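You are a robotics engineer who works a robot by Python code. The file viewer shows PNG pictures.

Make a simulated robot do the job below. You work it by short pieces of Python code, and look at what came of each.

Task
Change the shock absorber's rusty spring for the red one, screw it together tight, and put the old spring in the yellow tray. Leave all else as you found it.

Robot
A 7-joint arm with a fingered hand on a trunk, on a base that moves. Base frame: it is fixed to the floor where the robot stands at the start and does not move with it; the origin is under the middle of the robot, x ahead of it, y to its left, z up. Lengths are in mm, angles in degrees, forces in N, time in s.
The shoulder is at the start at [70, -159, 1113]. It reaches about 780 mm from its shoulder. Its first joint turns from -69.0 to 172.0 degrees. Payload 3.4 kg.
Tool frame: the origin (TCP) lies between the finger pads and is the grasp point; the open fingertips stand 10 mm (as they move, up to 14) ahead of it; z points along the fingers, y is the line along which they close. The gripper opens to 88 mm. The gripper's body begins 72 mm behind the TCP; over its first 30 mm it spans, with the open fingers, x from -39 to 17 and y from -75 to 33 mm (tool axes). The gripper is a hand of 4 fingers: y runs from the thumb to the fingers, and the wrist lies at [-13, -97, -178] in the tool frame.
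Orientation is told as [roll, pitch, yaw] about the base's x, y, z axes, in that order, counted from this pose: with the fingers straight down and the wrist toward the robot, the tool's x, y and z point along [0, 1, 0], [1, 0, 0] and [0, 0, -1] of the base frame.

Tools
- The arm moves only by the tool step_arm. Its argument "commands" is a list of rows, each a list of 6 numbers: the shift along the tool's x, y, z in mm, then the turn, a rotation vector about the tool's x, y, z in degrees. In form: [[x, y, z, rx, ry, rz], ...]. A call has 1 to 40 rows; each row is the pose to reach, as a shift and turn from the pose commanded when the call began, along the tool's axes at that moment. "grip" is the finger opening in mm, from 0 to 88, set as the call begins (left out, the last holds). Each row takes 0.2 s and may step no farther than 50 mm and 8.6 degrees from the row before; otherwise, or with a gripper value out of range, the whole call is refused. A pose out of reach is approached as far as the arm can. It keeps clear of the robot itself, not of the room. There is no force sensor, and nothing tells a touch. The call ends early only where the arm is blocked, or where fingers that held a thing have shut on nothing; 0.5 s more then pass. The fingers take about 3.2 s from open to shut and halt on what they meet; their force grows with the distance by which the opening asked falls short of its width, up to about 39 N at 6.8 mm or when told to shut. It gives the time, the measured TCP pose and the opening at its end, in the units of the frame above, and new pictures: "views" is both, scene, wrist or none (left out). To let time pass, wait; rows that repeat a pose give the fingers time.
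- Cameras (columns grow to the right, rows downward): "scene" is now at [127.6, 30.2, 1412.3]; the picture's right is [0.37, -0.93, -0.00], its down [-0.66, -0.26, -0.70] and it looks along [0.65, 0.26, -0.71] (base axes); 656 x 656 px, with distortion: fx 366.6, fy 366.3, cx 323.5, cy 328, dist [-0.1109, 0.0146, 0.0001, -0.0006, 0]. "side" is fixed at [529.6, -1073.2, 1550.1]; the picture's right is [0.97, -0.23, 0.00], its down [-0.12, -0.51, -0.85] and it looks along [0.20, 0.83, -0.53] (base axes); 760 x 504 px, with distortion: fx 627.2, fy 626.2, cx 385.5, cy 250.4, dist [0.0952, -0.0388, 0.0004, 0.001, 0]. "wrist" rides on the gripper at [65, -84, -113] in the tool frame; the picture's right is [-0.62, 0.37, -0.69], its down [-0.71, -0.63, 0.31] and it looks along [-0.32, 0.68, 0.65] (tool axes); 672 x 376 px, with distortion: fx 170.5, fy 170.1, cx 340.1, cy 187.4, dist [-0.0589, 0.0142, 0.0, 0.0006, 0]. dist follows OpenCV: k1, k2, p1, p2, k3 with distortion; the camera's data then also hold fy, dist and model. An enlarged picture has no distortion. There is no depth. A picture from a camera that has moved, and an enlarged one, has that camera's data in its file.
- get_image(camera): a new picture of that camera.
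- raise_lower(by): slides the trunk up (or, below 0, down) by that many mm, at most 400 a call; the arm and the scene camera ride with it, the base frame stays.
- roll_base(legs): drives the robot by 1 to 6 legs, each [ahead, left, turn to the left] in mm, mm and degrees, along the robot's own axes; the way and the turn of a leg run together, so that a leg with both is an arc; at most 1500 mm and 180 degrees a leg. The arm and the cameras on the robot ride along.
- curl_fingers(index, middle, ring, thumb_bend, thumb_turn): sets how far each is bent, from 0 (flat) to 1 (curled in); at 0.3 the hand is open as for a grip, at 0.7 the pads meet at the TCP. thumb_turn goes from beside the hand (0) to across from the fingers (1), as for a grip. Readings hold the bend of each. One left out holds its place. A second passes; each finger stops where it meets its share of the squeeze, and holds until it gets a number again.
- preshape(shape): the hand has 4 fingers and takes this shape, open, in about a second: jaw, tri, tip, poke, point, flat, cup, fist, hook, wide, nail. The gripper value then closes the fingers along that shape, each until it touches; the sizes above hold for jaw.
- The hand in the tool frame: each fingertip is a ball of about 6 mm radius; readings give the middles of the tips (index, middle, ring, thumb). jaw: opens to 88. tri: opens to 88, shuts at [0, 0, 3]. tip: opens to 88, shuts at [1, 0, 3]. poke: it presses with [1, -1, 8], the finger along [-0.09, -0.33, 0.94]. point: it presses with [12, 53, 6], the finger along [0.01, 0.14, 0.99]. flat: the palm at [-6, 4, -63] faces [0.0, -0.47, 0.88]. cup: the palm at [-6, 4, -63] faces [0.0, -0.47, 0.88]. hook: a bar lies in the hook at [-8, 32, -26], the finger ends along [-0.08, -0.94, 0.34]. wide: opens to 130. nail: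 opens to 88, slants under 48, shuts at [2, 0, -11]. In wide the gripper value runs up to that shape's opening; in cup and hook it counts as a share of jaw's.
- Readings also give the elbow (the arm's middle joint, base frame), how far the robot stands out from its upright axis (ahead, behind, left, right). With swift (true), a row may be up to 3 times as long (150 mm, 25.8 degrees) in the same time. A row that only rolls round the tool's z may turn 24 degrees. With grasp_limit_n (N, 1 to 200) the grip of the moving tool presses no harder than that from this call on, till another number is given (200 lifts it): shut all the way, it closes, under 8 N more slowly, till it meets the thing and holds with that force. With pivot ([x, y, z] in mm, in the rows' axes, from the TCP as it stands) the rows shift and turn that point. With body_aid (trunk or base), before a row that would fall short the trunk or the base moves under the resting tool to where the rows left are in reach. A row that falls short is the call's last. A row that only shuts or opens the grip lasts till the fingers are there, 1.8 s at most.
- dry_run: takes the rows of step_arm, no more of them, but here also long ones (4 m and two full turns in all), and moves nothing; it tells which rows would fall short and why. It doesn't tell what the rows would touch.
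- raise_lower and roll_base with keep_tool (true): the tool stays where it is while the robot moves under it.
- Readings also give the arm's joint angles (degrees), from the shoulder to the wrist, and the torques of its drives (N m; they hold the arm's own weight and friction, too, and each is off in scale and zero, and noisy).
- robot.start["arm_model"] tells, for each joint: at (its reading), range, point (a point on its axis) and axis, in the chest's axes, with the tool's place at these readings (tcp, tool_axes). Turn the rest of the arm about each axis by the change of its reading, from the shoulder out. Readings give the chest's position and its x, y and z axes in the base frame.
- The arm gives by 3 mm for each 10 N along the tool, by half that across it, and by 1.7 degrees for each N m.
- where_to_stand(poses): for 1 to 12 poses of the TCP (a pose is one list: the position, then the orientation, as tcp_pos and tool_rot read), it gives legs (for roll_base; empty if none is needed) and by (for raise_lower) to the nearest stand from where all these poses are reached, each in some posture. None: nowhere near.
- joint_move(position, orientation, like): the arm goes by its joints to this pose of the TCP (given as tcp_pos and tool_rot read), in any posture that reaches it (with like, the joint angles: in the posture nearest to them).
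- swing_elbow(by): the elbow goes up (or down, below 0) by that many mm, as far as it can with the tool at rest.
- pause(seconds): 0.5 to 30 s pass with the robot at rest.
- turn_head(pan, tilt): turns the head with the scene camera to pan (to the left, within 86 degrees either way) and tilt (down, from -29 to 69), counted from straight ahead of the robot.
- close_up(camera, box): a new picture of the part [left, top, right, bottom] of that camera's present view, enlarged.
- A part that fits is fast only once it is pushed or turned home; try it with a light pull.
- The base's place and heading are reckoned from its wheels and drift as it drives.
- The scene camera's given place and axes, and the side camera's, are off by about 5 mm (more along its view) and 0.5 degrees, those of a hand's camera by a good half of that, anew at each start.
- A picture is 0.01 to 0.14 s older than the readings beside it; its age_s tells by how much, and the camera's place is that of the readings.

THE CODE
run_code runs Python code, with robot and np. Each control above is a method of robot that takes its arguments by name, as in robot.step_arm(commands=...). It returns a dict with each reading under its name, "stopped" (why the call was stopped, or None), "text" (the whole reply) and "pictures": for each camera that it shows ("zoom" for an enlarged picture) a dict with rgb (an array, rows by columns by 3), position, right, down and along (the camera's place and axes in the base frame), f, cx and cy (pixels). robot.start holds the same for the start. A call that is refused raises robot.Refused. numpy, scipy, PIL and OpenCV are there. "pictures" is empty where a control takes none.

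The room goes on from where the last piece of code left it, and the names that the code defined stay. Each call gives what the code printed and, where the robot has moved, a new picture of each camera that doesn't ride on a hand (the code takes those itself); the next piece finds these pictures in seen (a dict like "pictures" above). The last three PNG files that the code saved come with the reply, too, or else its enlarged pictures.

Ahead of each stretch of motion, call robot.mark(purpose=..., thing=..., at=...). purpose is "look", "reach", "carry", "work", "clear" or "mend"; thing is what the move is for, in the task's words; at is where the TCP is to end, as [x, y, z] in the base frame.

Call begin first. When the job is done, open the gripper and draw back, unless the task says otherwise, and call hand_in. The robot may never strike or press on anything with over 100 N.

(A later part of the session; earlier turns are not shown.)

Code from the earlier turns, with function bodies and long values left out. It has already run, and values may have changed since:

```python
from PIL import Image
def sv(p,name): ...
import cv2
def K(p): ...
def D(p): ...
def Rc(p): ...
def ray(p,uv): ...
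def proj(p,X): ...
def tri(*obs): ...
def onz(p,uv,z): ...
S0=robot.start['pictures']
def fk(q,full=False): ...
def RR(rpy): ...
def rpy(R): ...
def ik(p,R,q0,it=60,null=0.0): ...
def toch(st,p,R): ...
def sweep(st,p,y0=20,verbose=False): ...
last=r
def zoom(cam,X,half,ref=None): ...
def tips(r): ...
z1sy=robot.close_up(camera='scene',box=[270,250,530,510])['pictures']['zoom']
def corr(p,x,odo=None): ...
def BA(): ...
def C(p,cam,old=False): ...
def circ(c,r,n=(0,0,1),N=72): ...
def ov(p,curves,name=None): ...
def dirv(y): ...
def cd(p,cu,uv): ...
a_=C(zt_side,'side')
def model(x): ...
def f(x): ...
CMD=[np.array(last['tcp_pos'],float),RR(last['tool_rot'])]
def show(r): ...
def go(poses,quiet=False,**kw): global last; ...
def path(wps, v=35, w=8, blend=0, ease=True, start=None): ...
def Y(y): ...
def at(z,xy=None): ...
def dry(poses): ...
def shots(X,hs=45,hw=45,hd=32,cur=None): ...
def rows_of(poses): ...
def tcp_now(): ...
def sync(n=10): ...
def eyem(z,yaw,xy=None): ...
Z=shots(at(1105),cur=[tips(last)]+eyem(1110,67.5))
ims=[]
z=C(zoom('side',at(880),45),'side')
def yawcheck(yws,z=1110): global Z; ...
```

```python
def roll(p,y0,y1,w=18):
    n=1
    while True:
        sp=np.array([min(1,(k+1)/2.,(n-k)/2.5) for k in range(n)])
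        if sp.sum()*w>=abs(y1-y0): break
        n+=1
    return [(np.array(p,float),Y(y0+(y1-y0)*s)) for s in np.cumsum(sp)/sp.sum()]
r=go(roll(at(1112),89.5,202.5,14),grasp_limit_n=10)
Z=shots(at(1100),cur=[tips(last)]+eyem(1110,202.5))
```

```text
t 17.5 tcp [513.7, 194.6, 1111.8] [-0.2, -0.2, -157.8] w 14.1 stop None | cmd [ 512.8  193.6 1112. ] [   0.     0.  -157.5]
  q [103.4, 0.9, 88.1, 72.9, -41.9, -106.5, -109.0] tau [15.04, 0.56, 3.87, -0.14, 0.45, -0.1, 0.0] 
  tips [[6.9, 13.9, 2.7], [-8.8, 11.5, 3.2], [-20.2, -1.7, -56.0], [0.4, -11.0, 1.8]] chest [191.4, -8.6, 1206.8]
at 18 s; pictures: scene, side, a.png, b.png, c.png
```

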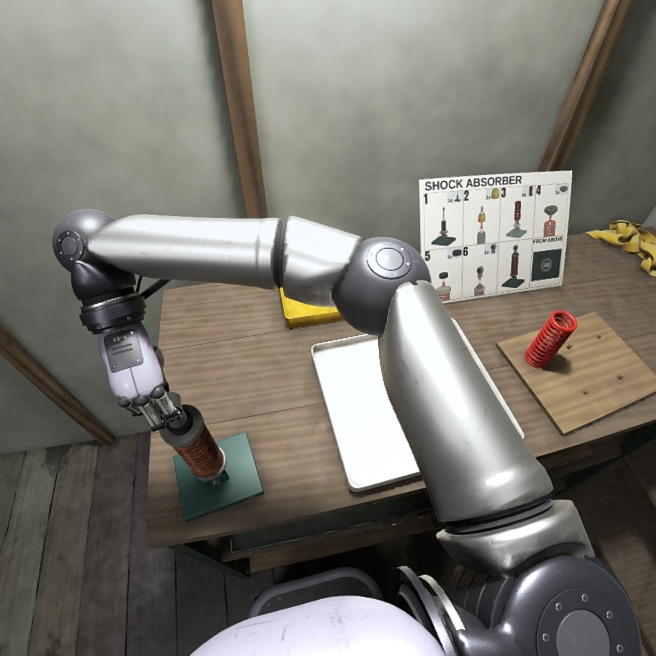

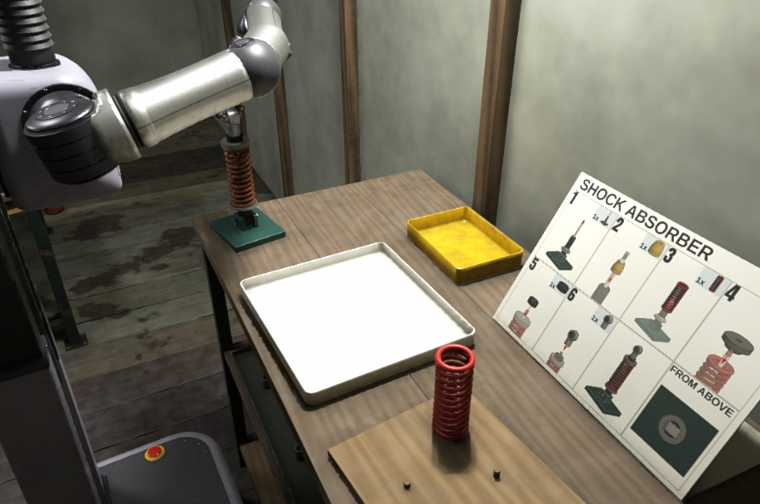

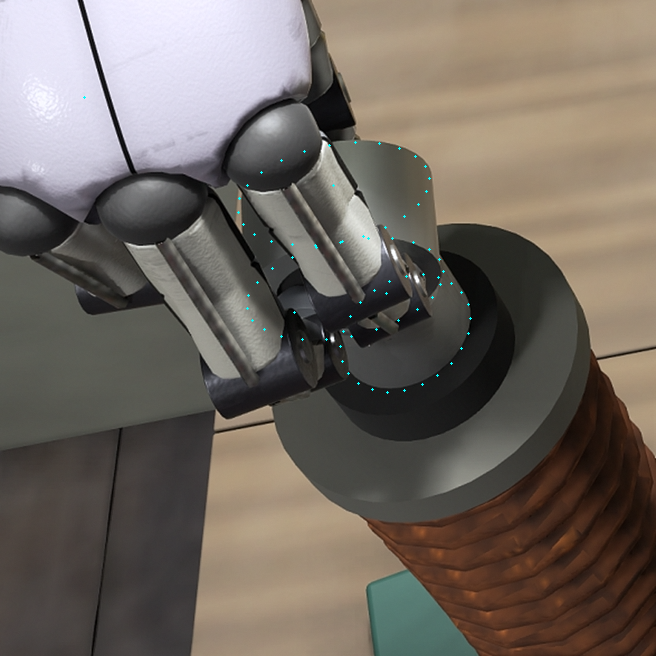

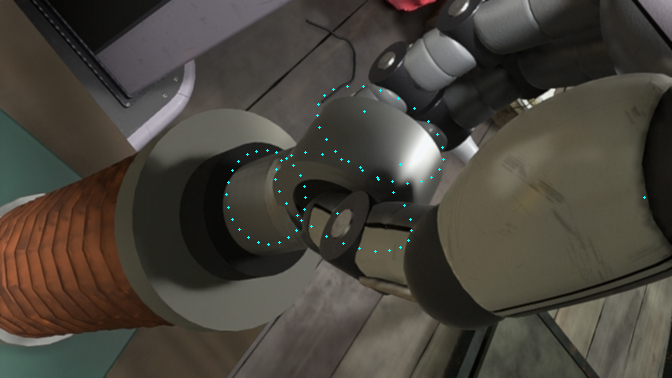

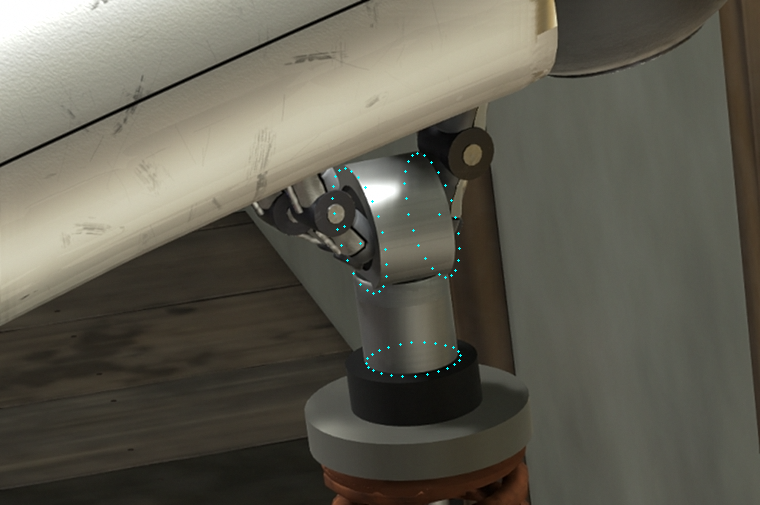

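```python
def back(z,y1,y0):
    return go([(CMD[0].copy(),CMD[1])]*2+[(at(z),CMD[1])]+roll(at(z),y1,y0,22),grip=47,quiet=True)
def stroke(z,y0,y1,lift=0,f=10,w=18):
    ps=[(at(z),Y(y0))]*6+roll(at(z),y0,y1,w)
    if lift: ps[-1]=(at(z+lift),ps[-1][1])
    return go(ps,grip=0,grasp_limit_n=f)
def sidetop(): return C(robot.close_up(camera='side',box=[190,100,280,160])['pictures']['zoom'],'side')
back(1112.5,202.5,15); s1=sidetop(); show(last)
stroke(1112.5,15,198,lift=3)
s2=sidetop()
Z=shots(at(1100),cur=eyem(1110,195))
Image.fromarray(np.hstack([ov(p,eyem(1110,y))[40:440,230:530] for p,y in ((a_,22.5),(s1,15),(s2,15))])).resize((1350,600)).save('c.png')
```

```text
t 22.1 tcp [511.7, 192.5, 1111.6] [0.2, 0.2, 14.9] w 46.7 stop None | cmd [ 512.8  193.6 1112.5] [ 0.  0. 15.]
  q [149.0, 3.5, 64.6, 120.3, -80.9, -59.2, 109.7] tau [10.01, 2.4, 2.16, -4.45, -0.19, -0.19, -0.01] 
  tips [[6.9, 29.1, 4.5], [-6.8, 29.0, 2.8], [-21.1, -6.2, -47.1], [0.2, -30.3, 2.5]] chest [190.9, -9.1, 1207.1]
t 27.9 tcp [513.8, 193.9, 1114.2] [-0.4, -1.0, -162.1] w 14.1 stop None | cmd [ 512.8  193.6 1115.5] [   0.    0. -162.]
  q [101.1, 2.2, 91.1, 73.6, -43.0, -106.0, -104.1] tau [17.63, -0.53, 5.13, 0.24, 1.31, -0.57, 0.05] 
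  tips [[6.0, 12.9, 3.3], [-8.3, 13.0, 1.8], [-20.7, -4.2, -54.7], [1.3, -10.1, 2.4]] chest [192.2, -8.7, 1207.9]
at 28 s; pictures: scene, side, a.png, b.png, c.png
```

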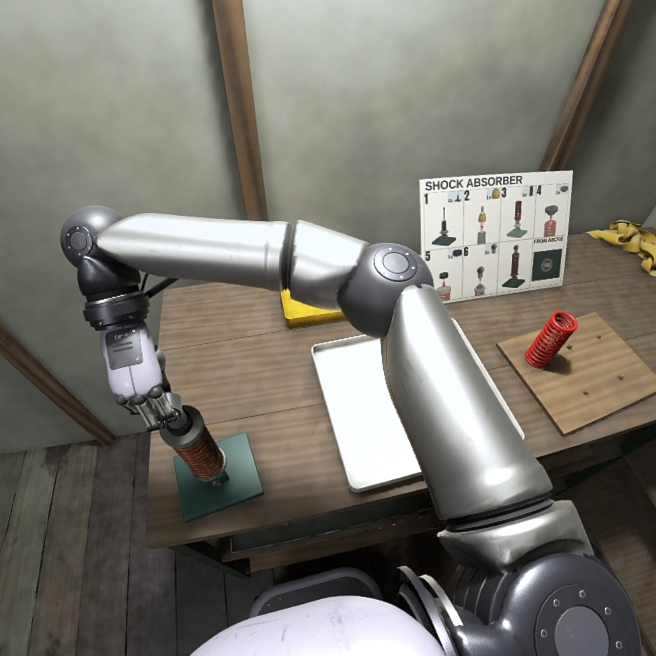

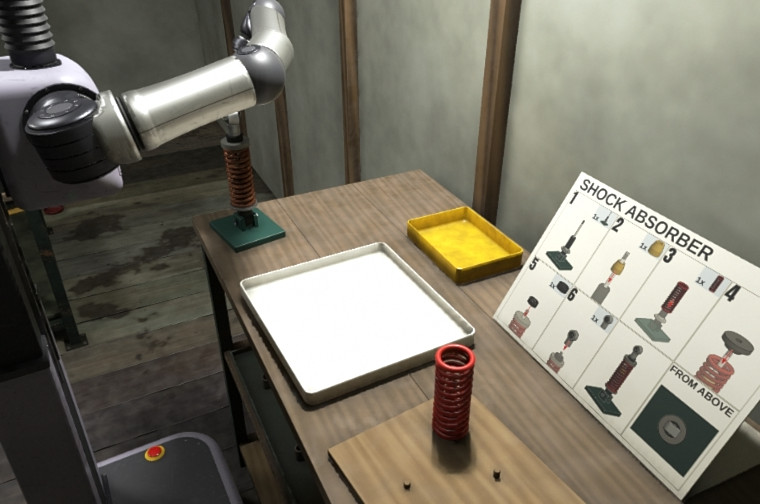

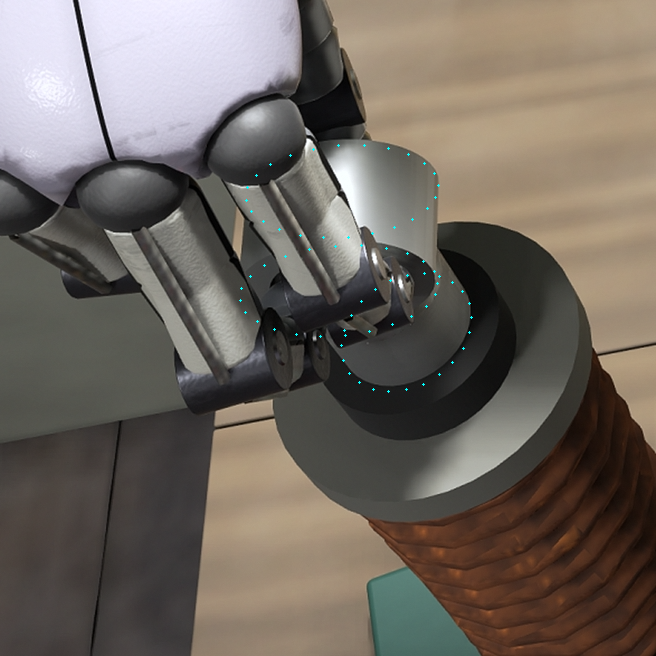

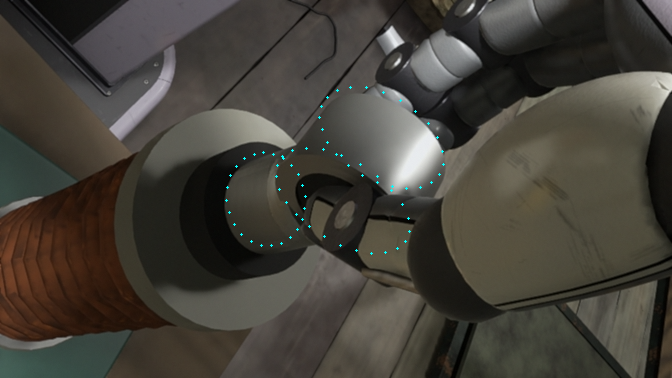

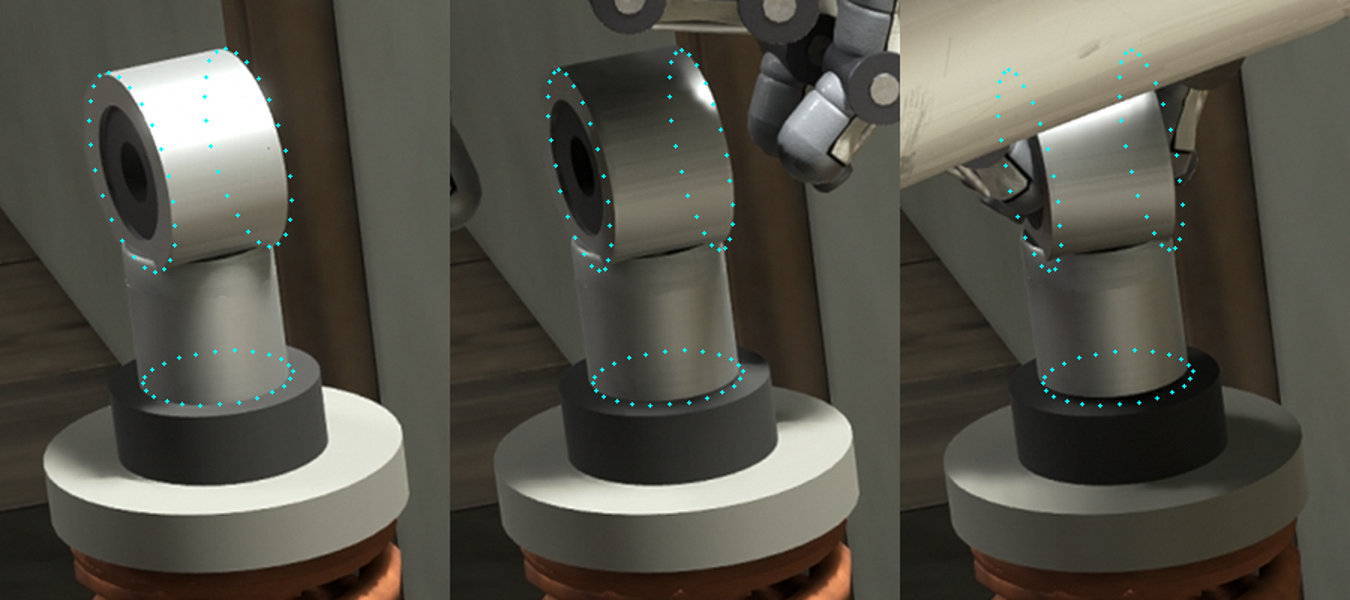

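```python
back(1113.5,198,15); s1=sidetop()
stroke(1113.5,15,198,lift=3)
s3=sidetop()
Image.fromarray(np.hstack([ov(p,eyem(1110,y))[40:440,230:530] for p,y in ((s2,15),(s1,15),(s3,15))])).resize((1350,600)).save('c.png')
```

```text
t 38.2 tcp [513.9, 193.3, 1115.5] [-0.3, -1.1, -161.9] w 14.7 stop None | cmd [ 512.8  193.6 1116.5] [   0.    0. -162.]
  q [102.0, 2.0, 90.2, 73.4, -42.0, -105.8, -104.5] tau [17.31, -0.42, 5.07, 0.15, 1.16, -0.5, 0.04] 
  tips [[6.9, 13.1, 3.0], [-6.7, 11.5, 1.9], [-22.2, -2.0, -56.9], [0.8, -11.7, 1.7]] chest [192.5, -8.1, 1206.2]
at 38 s; pictures: scene, side, c.png
```

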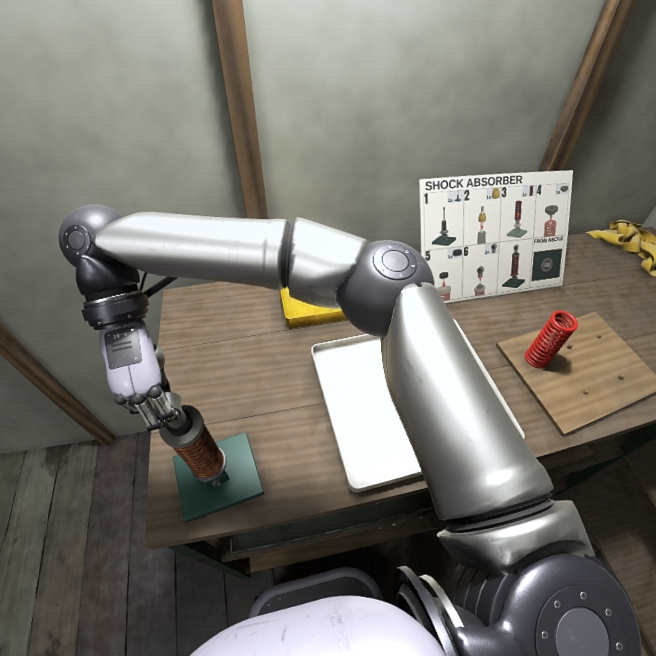

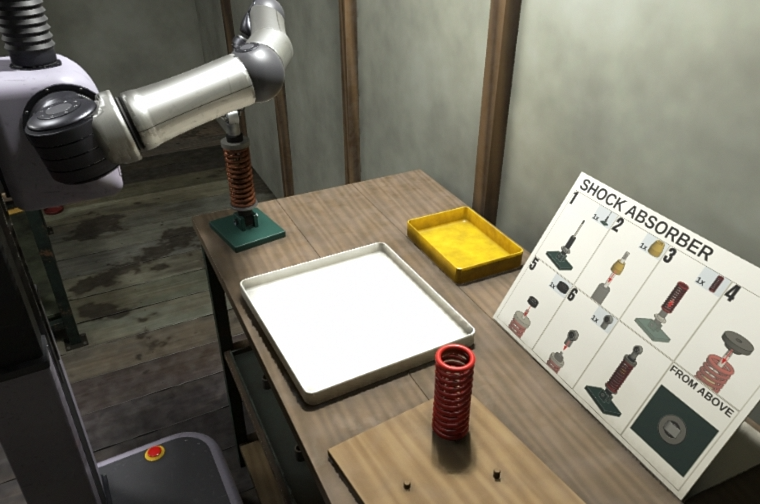

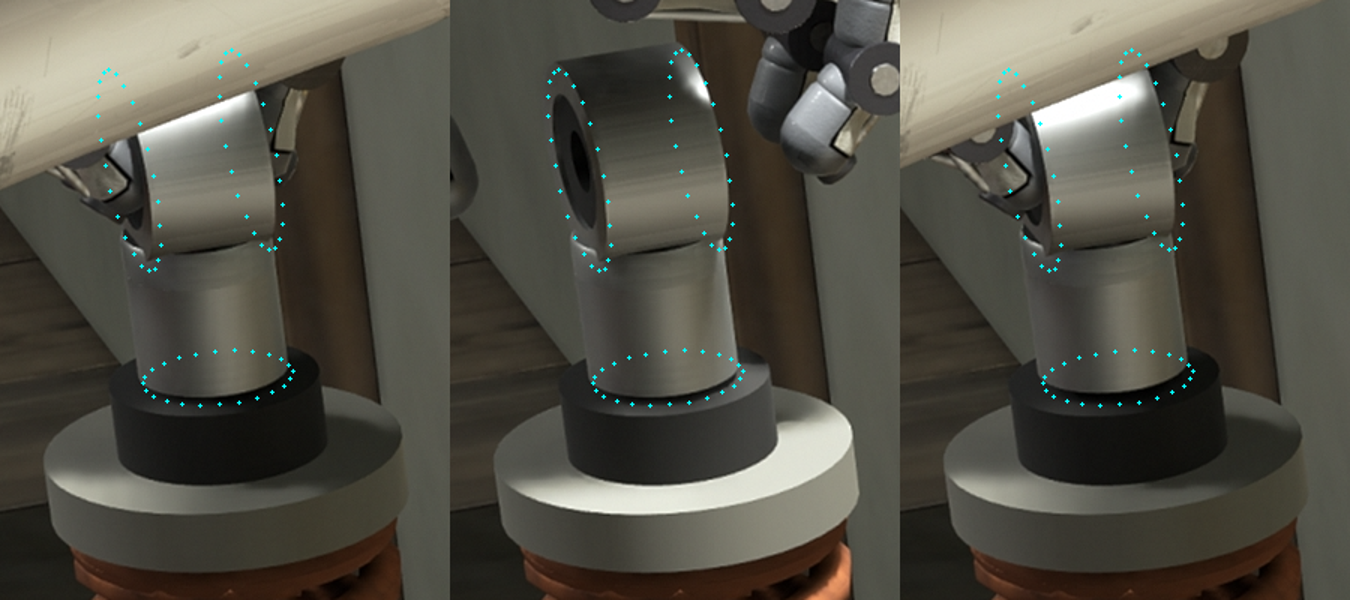

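```python
def stem_rise(p):
    g=p['rgb'][:,362:385].astype(float).mean((1,2));d=g[1:]-g[:-1];i=250+np.argmin(d[250:312])
    w=np.clip(-d[i-1:i+2],0,None);v=(w*np.arange(i-1,i+2)).sum()/w.sum()+.5
    return (308.7-v)/3.85
print(stem_rise(s2),stem_rise(s3))
halves=3;prev=stem_rise(s3);SS=[s3]
for k in range(3):
    z=1112+0.75*(halves+0.5)
    back(z,198,12); r=stroke(z,12,198,lift=3); halves+=1
    s=sidetop();SS.append(s);h=stem_rise(s);print(halves,'rise',h)
    free=(h-prev>1.4) or (h-prev<0.35) or r['joint torques'][4]<0.7;prev=h
    if free: print('change');break
Image.fromarray(np.hstack([ov(p,eyem(1110,12))[40:440,230:530] for p in SS])).save('c.png')
```

```text
1.2916964924839 2.0620952697805337
t 49.2 tcp [513.9, 195.0, 1115.9] [-0.3, -0.8, -162.1] w 13.6 stop None | cmd [ 512.8  193.6 1117.6] [   0.    0. -162.]
  q [102.4, 2.2, 89.6, 73.4, -41.7, -105.4, -104.9] tau [18.07, -0.03, 5.24, -0.29, 0.9, -0.09, -0.01] 
  tips [[7.2, 12.2, 2.3], [-8.1, 13.1, 2.0], [-21.1, -4.0, -54.1], [-0.7, -11.7, 2.0]] chest [192.6, -8.8, 1207.5]
4 rise 2.852528414649329
t 59.4 tcp [513.5, 193.9, 1116.6] [0.0, -0.3, -162.4] w 11.4 stop None | cmd [ 512.8  193.6 1118.4] [   0.    0. -162.]
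  q [102.1, 2.2, 90.4, 73.5, -42.5, -105.6, -104.1] tau [18.09, 0.78, 4.93, -1.53, 0.41, -0.3, -0.02] 
  tips [[8.1, 11.8, 5.2], [-7.7, 12.8, 2.6], [-20.7, -2.9, -54.8], [1.4, -12.6, 2.0]] chest [192.2, -8.8, 1208.2]
5 rise 3.6399204209037515
change
at 59 s; pictures: scene, side, c.png
```

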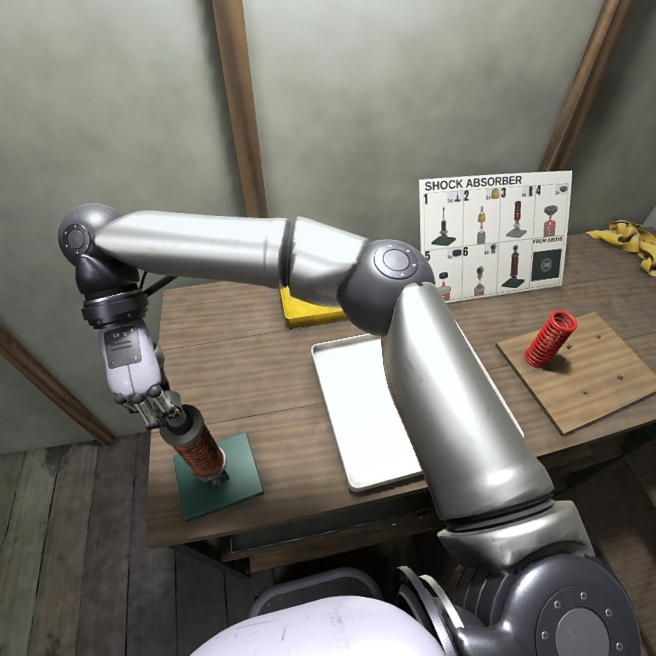

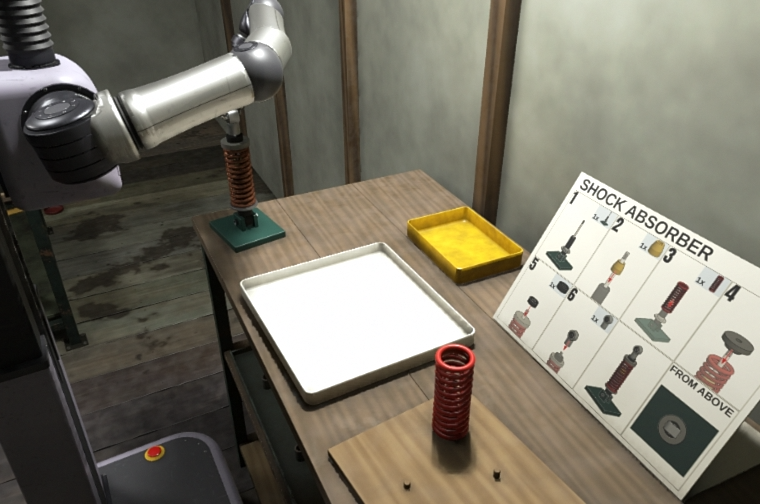

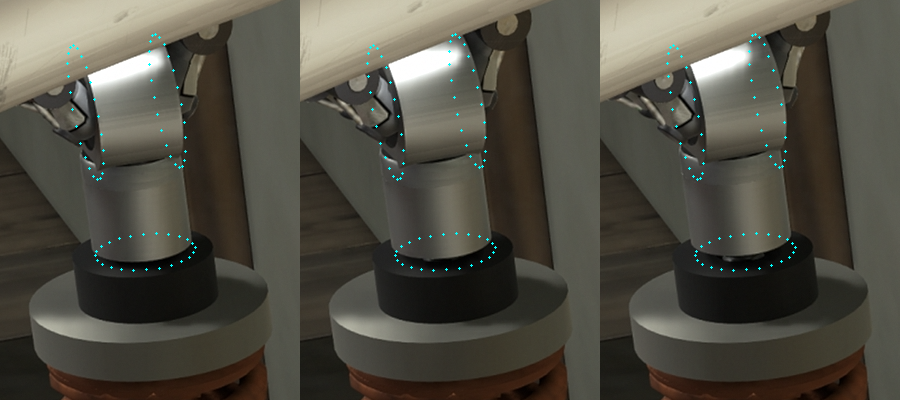

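```python
def unscrew(n):
    global halves,prev
    SS=[sidetop()]
    for k in range(n):
        z=1112+0.75*(halves+0.5)
        back(z,198,12); r=stroke(z,12,198,lift=3); halves+=1
        s=sidetop();SS.append(s);h=stem_rise(s);print(halves,'rise',h)
        free=(h-prev>1.15) or (h-prev<0.45) or r['joint torques'][0]<16;prev=h
        if free: print('change');break
    Image.fromarray(np.hstack([ov(p,eyem(1110,12))[40:440,230:530] for p in SS])).save('c.png')
unscrew(3)
```

```text
t 69.5 tcp [513.5, 193.8, 1117.1] [-0.2, -0.4, -161.8] w 14.5 stop None | cmd [ 512.8  193.6 1119.1] [   0.    0. -162.]
  q [102.2, 2.0, 90.5, 73.3, -42.4, -106.0, -104.5] tau [18.58, 1.24, 5.36, -1.27, 0.57, -0.04, 0.04] 
  tips [[8.4, 11.6, 2.7], [-8.1, 13.2, 2.3], [-21.3, -4.0, -54.8], [0.9, -11.7, 1.9]] chest [190.9, -8.1, 1205.2]
6 rise 4.413690293501233
t 79.8 tcp [514.7, 193.4, 1117.8] [-0.1, -0.3, -162.0] w 13.7 stop None | cmd [ 512.8  193.6 1119.9] [   0.    0. -162.]
  q [103.2, 2.1, 89.4, 73.6, -41.6, -105.3, -104.9] tau [18.76, 0.45, 5.57, -1.46, 0.97, -0.23, 0.0] 
  tips [[7.1, 14.4, 2.8], [-7.2, 13.6, 3.5], [-21.1, -3.8, -56.9], [0.2, -11.8, 1.9]] chest [191.2, -9.2, 1207.3]
7 rise 5.20418692614029
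t 90.0 tcp [513.8, 194.2, 1118.5] [-0.2, -0.6, -162.4] w 12.9 stop None | cmd [ 512.8  193.6 1120.6] [   0.    0. -162.]
  q [102.2, 2.2, 90.7, 73.2, -42.1, -106.0, -104.2] tau [18.14, 0.53, 4.94, -1.25, 0.52, -0.3, -0.02] 
  tips [[7.2, 11.8, 3.0], [-7.7, 11.5, 2.3], [-21.3, -3.8, -54.5], [0.9, -12.0, 1.7]] chest [191.1, -7.7, 1206.9]
8 rise 5.961451060272454
at 90 s; pictures: scene, side, c.png
```

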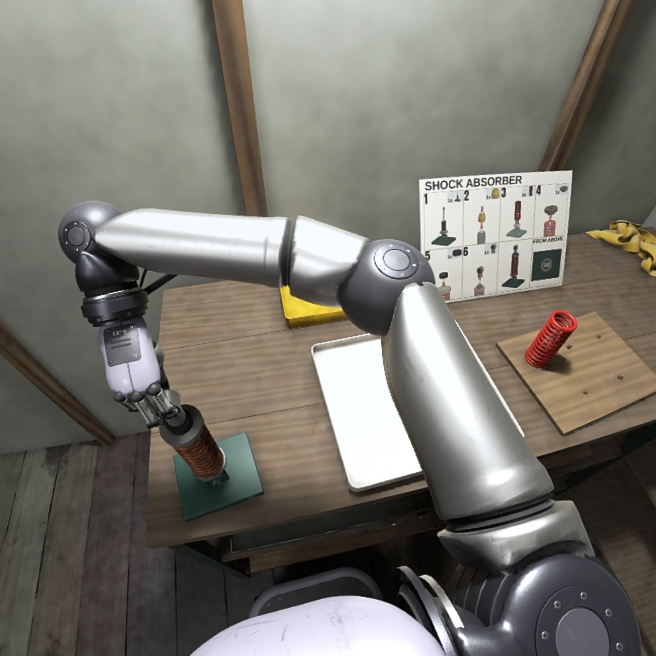

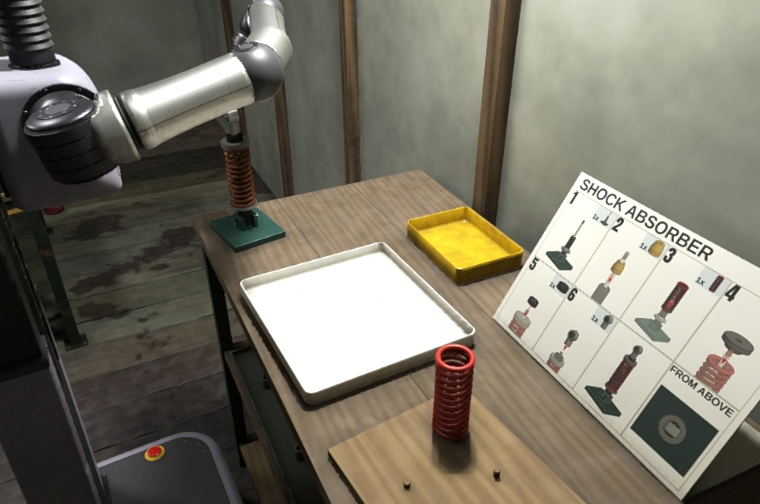

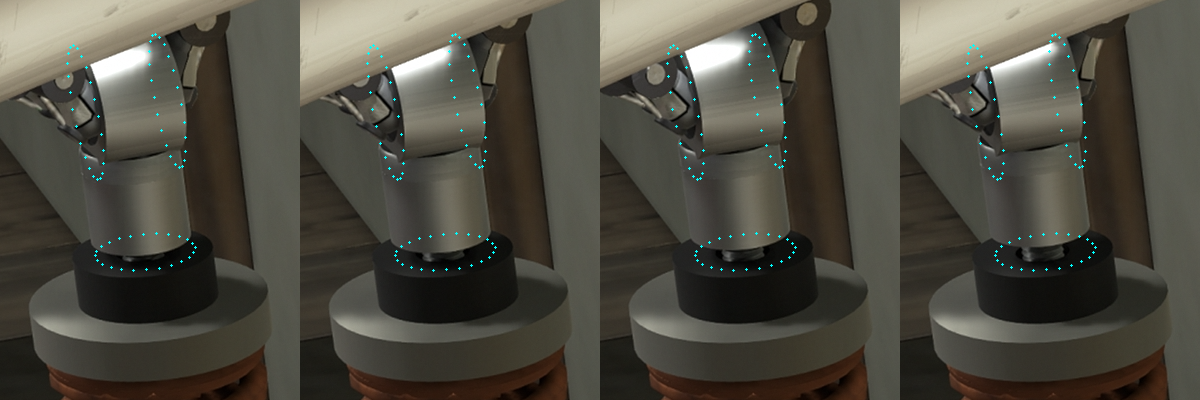

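```python
def stem_rise(p):
    g=p['rgb'][:,362:385].astype(float).mean((1,2));g2=np.c_[p['rgb'][:,335:345],p['rgb'][:,400:410]].astype(float).mean((1,2))
    d=g[1:]-g[:-1];d2=g2[2:]-g2[:-2]
    i2=228+np.argmin(d2[228:300]);i=i2-2+np.argmin(d[i2-2:i2+12])
    w=np.clip(-d[i-1:i+2],0,None);v=(w*np.arange(i-1,i+2)).sum()/w.sum()+.5
    return (308.7-v)/3.85
print(stem_rise(sidetop()))
unscrew(3)
```

```text
5.958925342288801
t 100.5 tcp [514.8, 194.7, 1121.4] [0.2, -0.3, -161.8] w 14.3 stop None | cmd [ 512.8  193.6 1121.4] [   0.    0. -162.]
  q [103.7, 1.6, 89.2, 72.5, -41.0, -106.1, -105.1] tau [17.26, 0.95, 4.28, -1.94, 0.14, -0.25, -0.02] 
  tips [[7.0, 12.5, 3.3], [-7.0, 12.3, 3.3], [-21.4, -4.2, -54.6], [1.5, -10.7, 2.7]] chest [190.5, -8.5, 1208.0]
9 rise 9.651458148072138
change
at 100 s; pictures: scene, side, c.png
```

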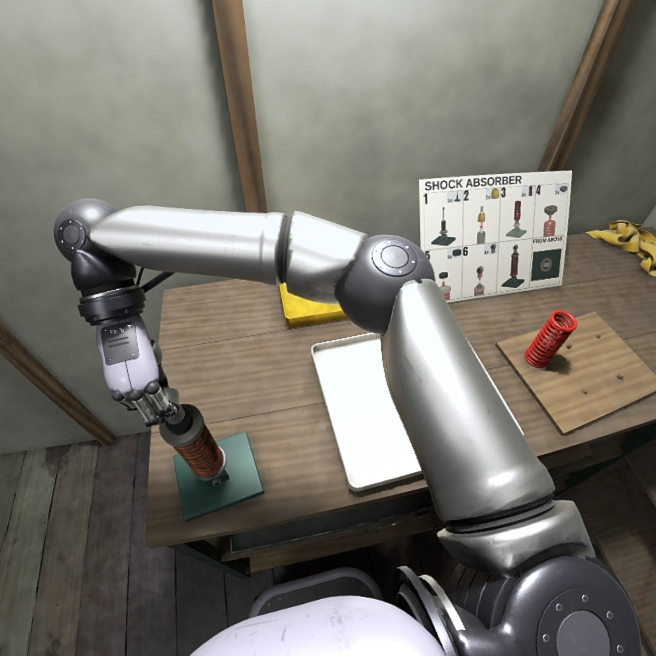

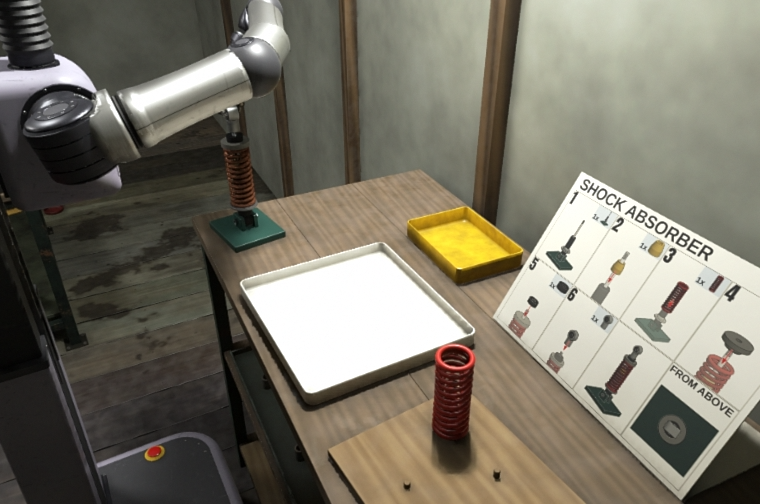

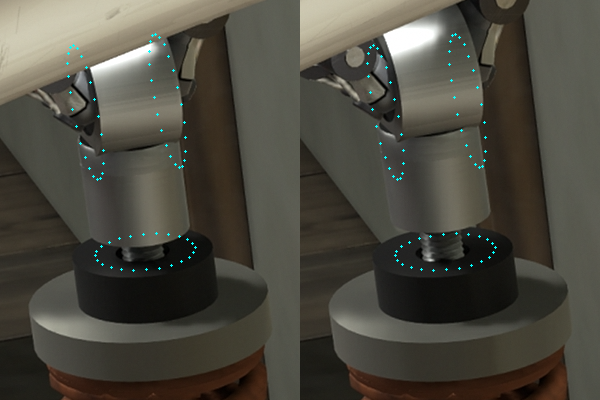

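```python
sd0=C(S0['side'],'side');sy=C(z1sy,'scene')
for a,b in [((241,284),(197,577)),((381,244),(104,236)),((307,398),(626,467)),((474,331),(441,170))]: print('white',tri((sd0,a),(sy,b)))
for a,b in [((407,222),(43,170)),((467,207),(23,64)),((523,250),(216,38)),((459,270),(258,136))]: print('yellow',tri((sd0,a),(sy,b)))
EYE_XY=np.array([715.,-150.])
ps=path([(at(1160),Y(198)),(at(1150,[570,90]),Y(165)),(at(960,EYE_XY),Y(110)),(at(905,EYE_XY),Y(110))],v=38,blend=25)
ps=[(at(1126),Y(198))]+ps
print(len(ps));dry(ps)
robot.mark(purpose='carry',thing="shock absorber's top eye (to the white tray)",at=list(at(884,EYE_XY)))
r=go(ps)
Z=shots(at(885,EYE_XY),hs=35,cur=eyem(903,105,EYE_XY))
```

```text
white (array([493.08, -43.28, 863.85]), [1.8, 1.8])
white (array([786.17,  33.5 , 869.36]), [2.2, 2.2])
white (array([ 578.53, -372.1 ,  864.07]), [2.5, 2.5])
white (array([ 872.95, -289.83,  872.41]), [0.0, 0.0])
yellow (array([858.26,  94.86, 879.23]), [0.8, 0.8])
yellow (array([1009.21,  129.16,  879.98]), [0.4, 0.4])
yellow (array([1054.14,  -78.72,  882.07]), [1.0, 1.0])
yellow (array([ 906.81, -114.41,  879.74]), [0.8, 0.8])
19
every row is in reach
fingertips at the last pose, as now bent (base frame): [[704.0, -142.0, 902.0], [717.0, -137.0, 902.0], [735.0, -147.0, 960.0], [717.0, -162.0, 903.0]]
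t 105.6 tcp [714.9, -149.8, 905.3] [0.1, -0.2, 109.9] w 13.4 stop None | cmd [ 715. -150.  905.] [  0.   0. 110.]
  q [88.7, 63.3, 68.1, 76.2, -44.7, -67.9, -98.2] tau [14.31, 0.53, 4.46, 0.1, 0.4, -0.2, 0.08] 
  tips [[7.8, 11.6, 4.1], [-7.5, 12.0, 3.1], [-21.4, -4.2, -54.6], [1.5, -10.7, 2.7]] chest [191.6, -11.2, 1207.2]
at 106 s; pictures: scene, side, a.png, b.png, c.png
```

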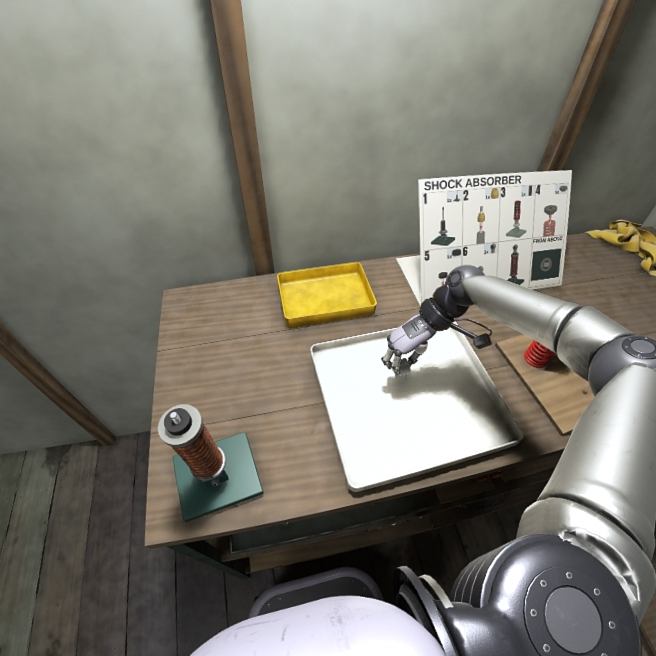

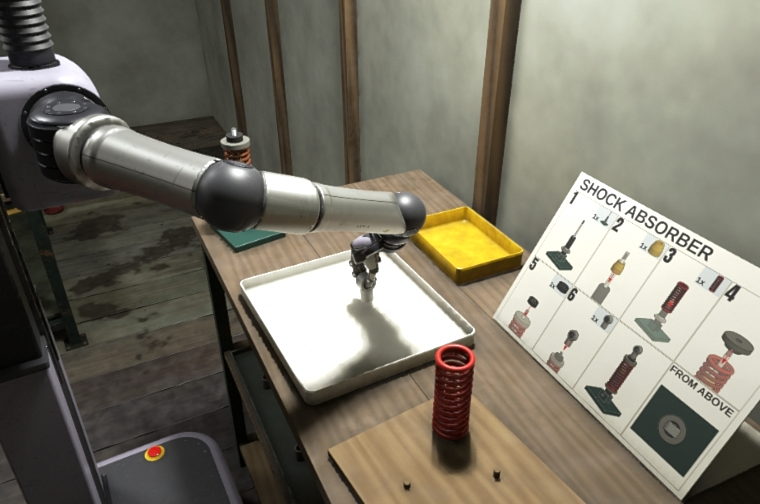

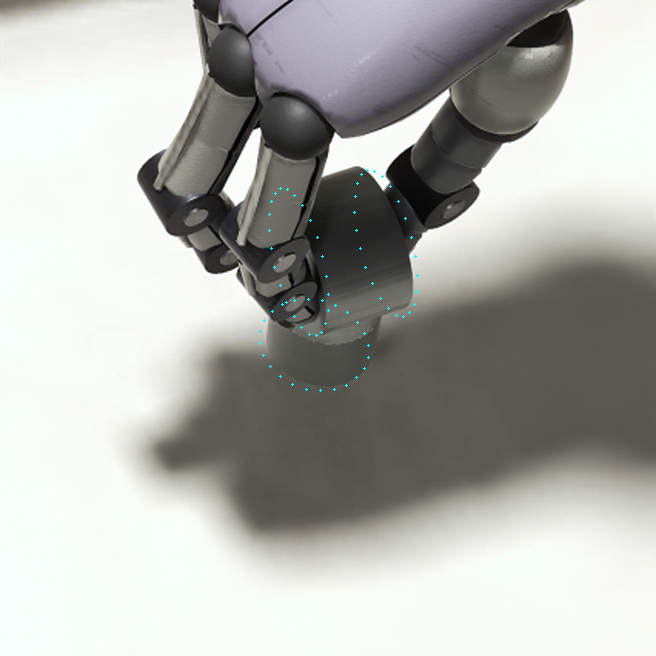

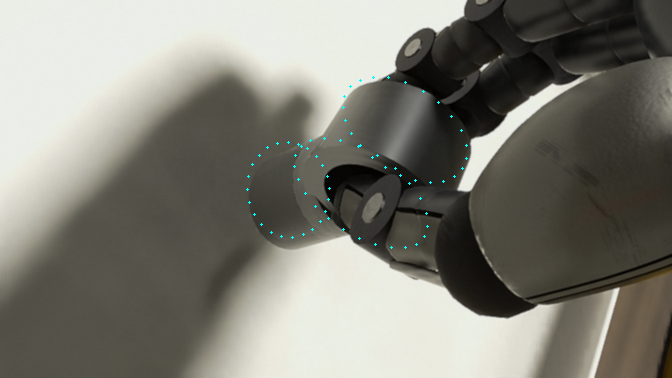

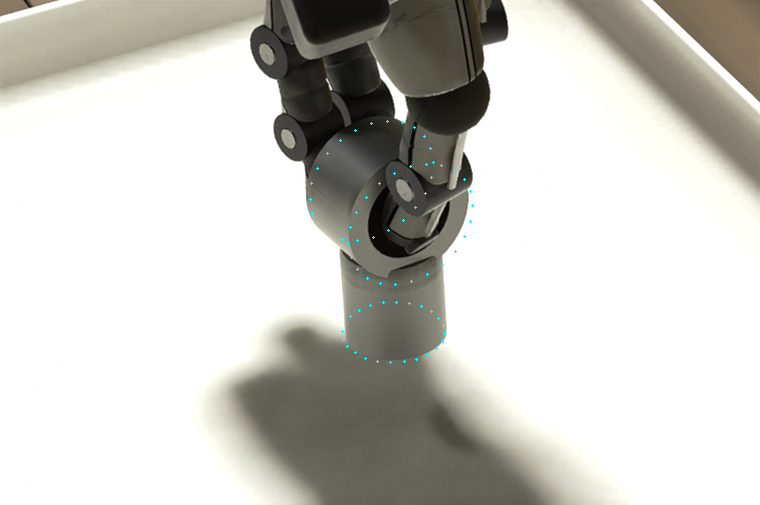

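```python
r=go([(at(z,EYE_XY),Y(110)) for z in (899,892,887,884,882,881)])
Z=shots(at(865,EYE_XY),hs=35,cur=eyem(879,105,EYE_XY))
```

```text
t 107.0 tcp [714.8, -149.8, 884.5] [0.1, 0.0, 109.9] w 13.3 stop None | cmd [ 715. -150.  881.] [  0.   0. 110.]
  q [86.0, 61.9, 67.5, 74.1, -43.4, -66.0, -101.0] tau [10.84, -0.37, 3.3, -0.16, 0.31, -0.08, -0.02] 
  tips [[8.0, 11.6, 3.6], [-7.5, 12.0, 3.1], [-21.4, -4.2, -54.6], [1.5, -10.7, 2.7]] chest [190.6, -11.2, 1206.9]
at 107 s; pictures: scene, side, a.png, b.png, c.png
```

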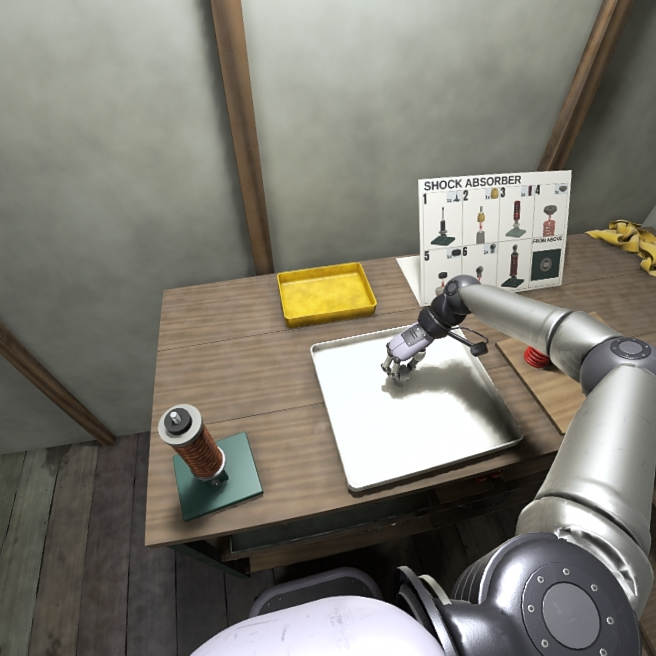

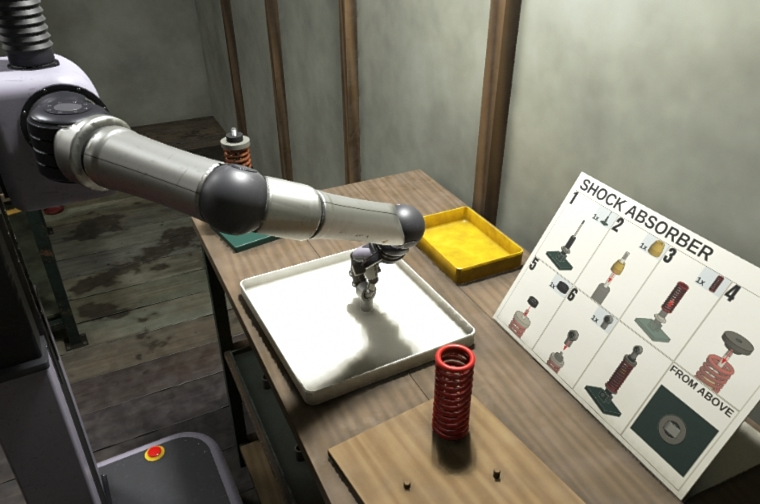

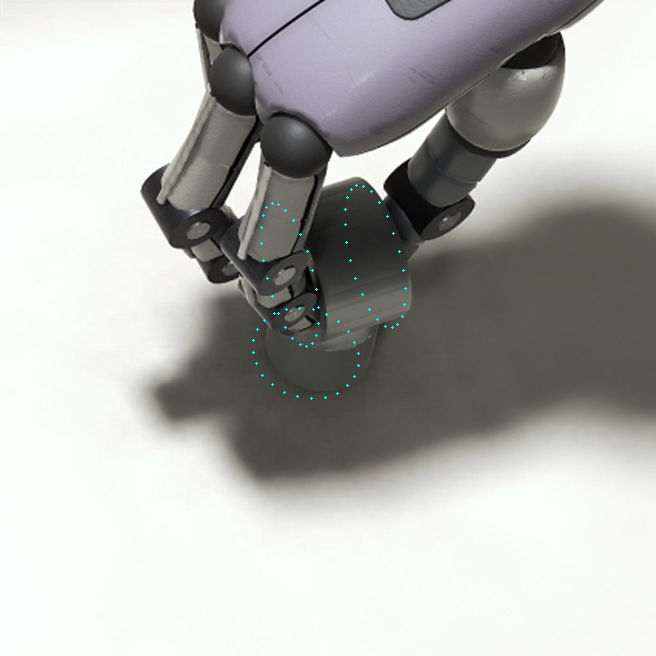

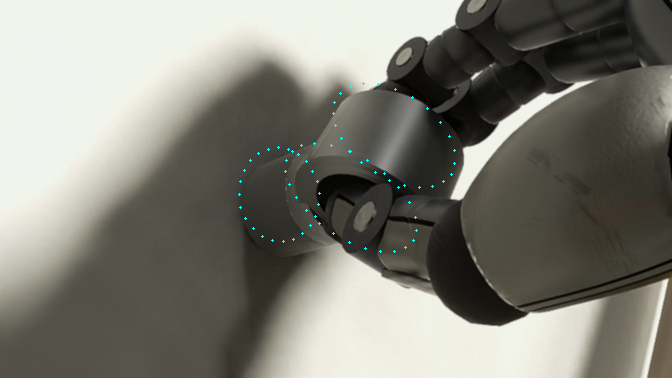

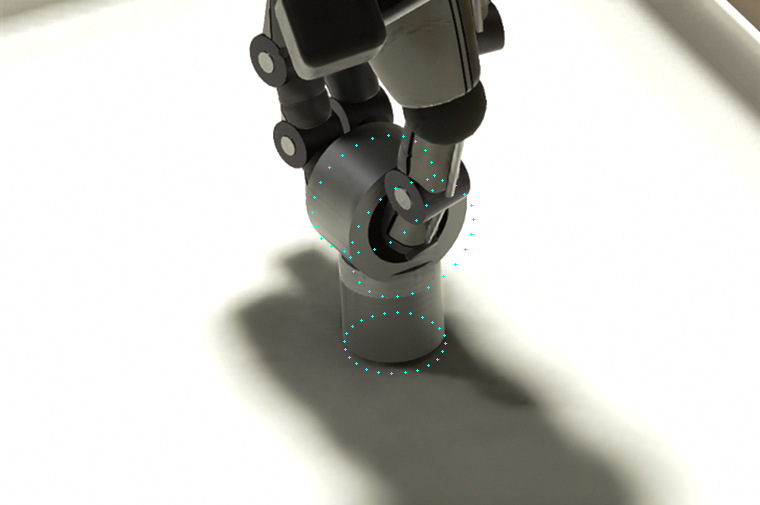

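```python
def warp(p,xy,z,half=90,res=0.5):
    g=np.arange(-half,half,res);X,Yy=np.meshgrid(xy[0]+g,xy[1]-g)
    P=np.stack([X,Yy,np.full_like(X,z)],-1).reshape(-1,3);c=(P-p['position'])@Rc(p).T
    u=(p['f']*c[:,0]/c[:,2]+p['cx']).reshape(X.shape).astype(np.float32);v=(p['f']*c[:,1]/c[:,2]+p['cy']).reshape(X.shape).astype(np.float32)
    return cv2.remap(np.ascontiguousarray(p['rgb']).astype(np.uint8),u,v,cv2.INTER_LINEAR)
print(tcp_now()[0])
Zb=[C(zoom('scene',at(845,EYE_XY-[20,30]),55),'scene'),C(zoom('wrist',at(845,EYE_XY-[20,0]),75),'wrist'),C(zoom('side',at(845,EYE_XY-[20,30]),50),'side')]
ims=[]
for h in (838,845,852):
    W=[warp(p,EYE_XY-[20,20],h).astype(float).mean(2) for p in Zb]
    ims.append(np.stack(W,-1).astype(np.uint8))
Image.fromarray(np.hstack(ims)).resize((1500,500)).save('a.png')
z=C(zoom('side',at(850,EYE_XY),14),'side');sv(z,'b.png')
z=C(zoom('wrist',at(848,EYE_XY),20),'wrist');Image.fromarray(np.clip(z['rgb']*2.2,0,255).astype(np.uint8)).save('c.png')
```

```text
[ 716.36 -149.69  883.78]
at 107 s; pictures: a.png, b.png, c.png
```

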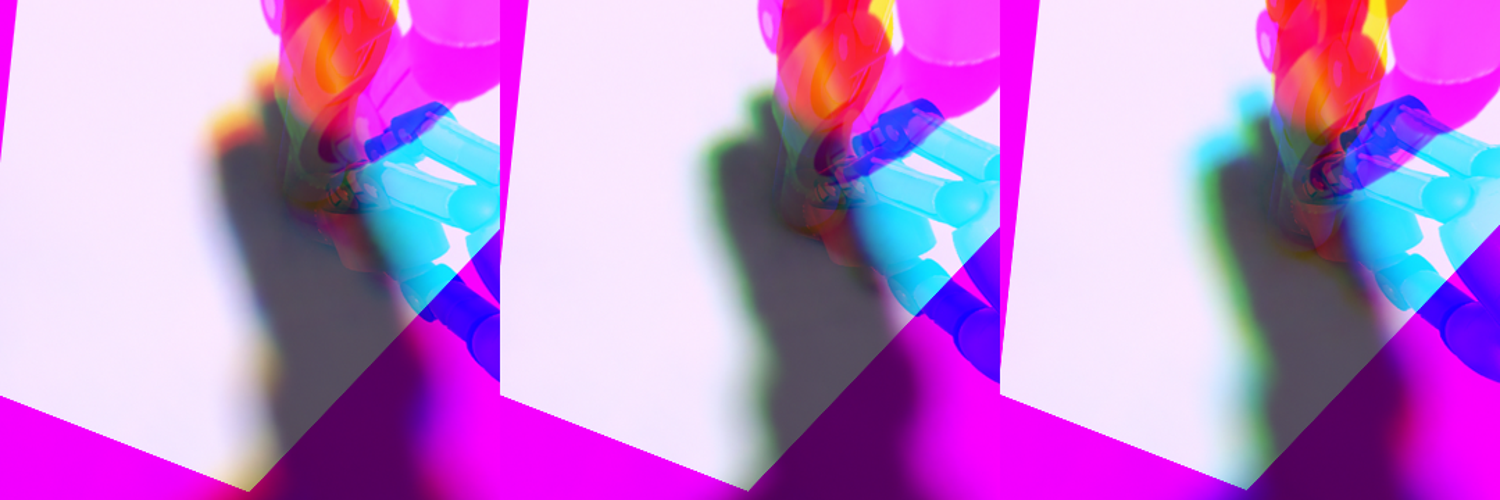

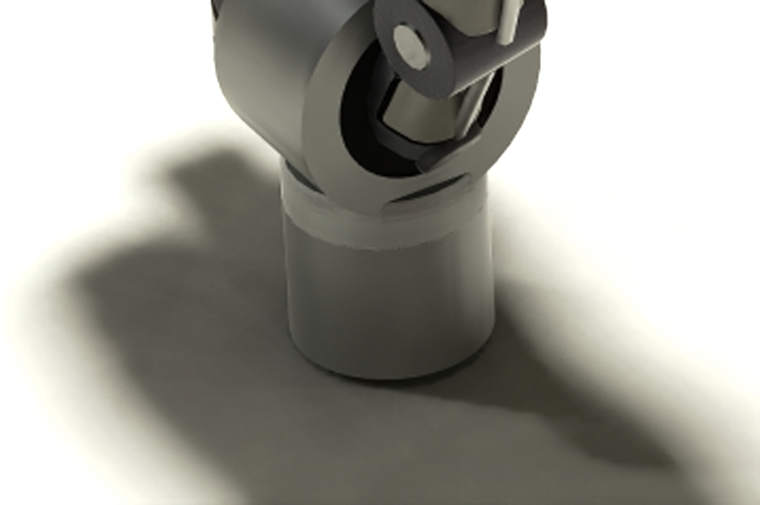

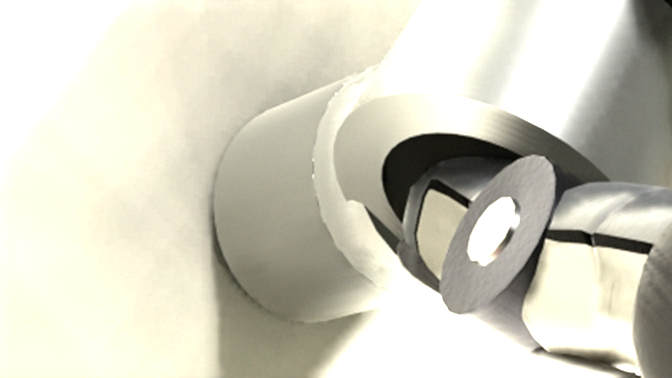

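```python
rod_sc=C(zoom('scene',at(1070),30),'scene');rod_sd=sidetop()
robot.mark(purpose='clear',thing="shock absorber's top eye",at=list(at(925,EYE_XY)))
r=go([(at(883,EYE_XY),Y(110))]*4,grip=46)
robot.mark(purpose='reach',thing="spring seat with rubber ring",at=list(at(1058)))
ps=path([(at(960,EYE_XY),Y(110)),(at(1125,[560,115]),Y(110)),(at(1125),Y(110)),(at(1058),Y(110))],v=38,blend=30)
r=go(ps,grip=76)
ze=[C(zoom('scene',at(870,EYE_XY),25),'scene'),C(zoom('side',at(870,EYE_XY),25),'side')]
def seatm(z,xy=None): return [circ(at(z+5,xy),29,N=36),circ(at(z-5,xy),29,N=36),circ(at(z+17,xy),17,N=24)]
Z=shots(at(1062),cur=[tips(last)]+seatm(1056))
Image.fromarray(np.hstack([ov(ze[0],eyem(882,110,EYE_XY))[75:580],ov(ze[1],eyem(882,110,EYE_XY))])).save('a.png')
```

```text
t 108.4 tcp [714.6, -149.5, 884.5] [0.1, -0.2, 109.9] w 45.6 stop None | cmd [ 715. -150.  883.] [  0.   0. 110.]
  q [86.1, 62.0, 67.4, 74.3, -43.5, -66.1, -100.9] tau [13.24, 0.35, 4.03, -0.36, 0.33, -0.13, 0.04] 
  tips [[8.0, 28.8, 4.3], [-7.6, 28.8, 3.3], [-21.5, -6.2, -46.5], [0.8, -29.7, 2.9]] chest [191.1, -11.1, 1206.8]
t 112.3 tcp [513.7, 193.1, 1059.4] [0.2, -0.1, 109.9] w 77.0 stop None | cmd [ 512.8  193.6 1058. ] [  0.   0. 110.]
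  q [113.3, 27.1, 71.5, 113.4, -60.2, -40.0, -21.2] tau [13.34, 0.09, 4.18, -1.41, 0.05, 0.45, 0.01] 
  tips [[7.6, 44.0, 4.2], [-8.0, 44.4, 3.4], [-20.8, -5.1, -45.6], [0.3, -45.4, 2.7]] chest [192.2, -9.2, 1207.4]
at 112 s; pictures: scene, side, b.png, c.png, a.png
```

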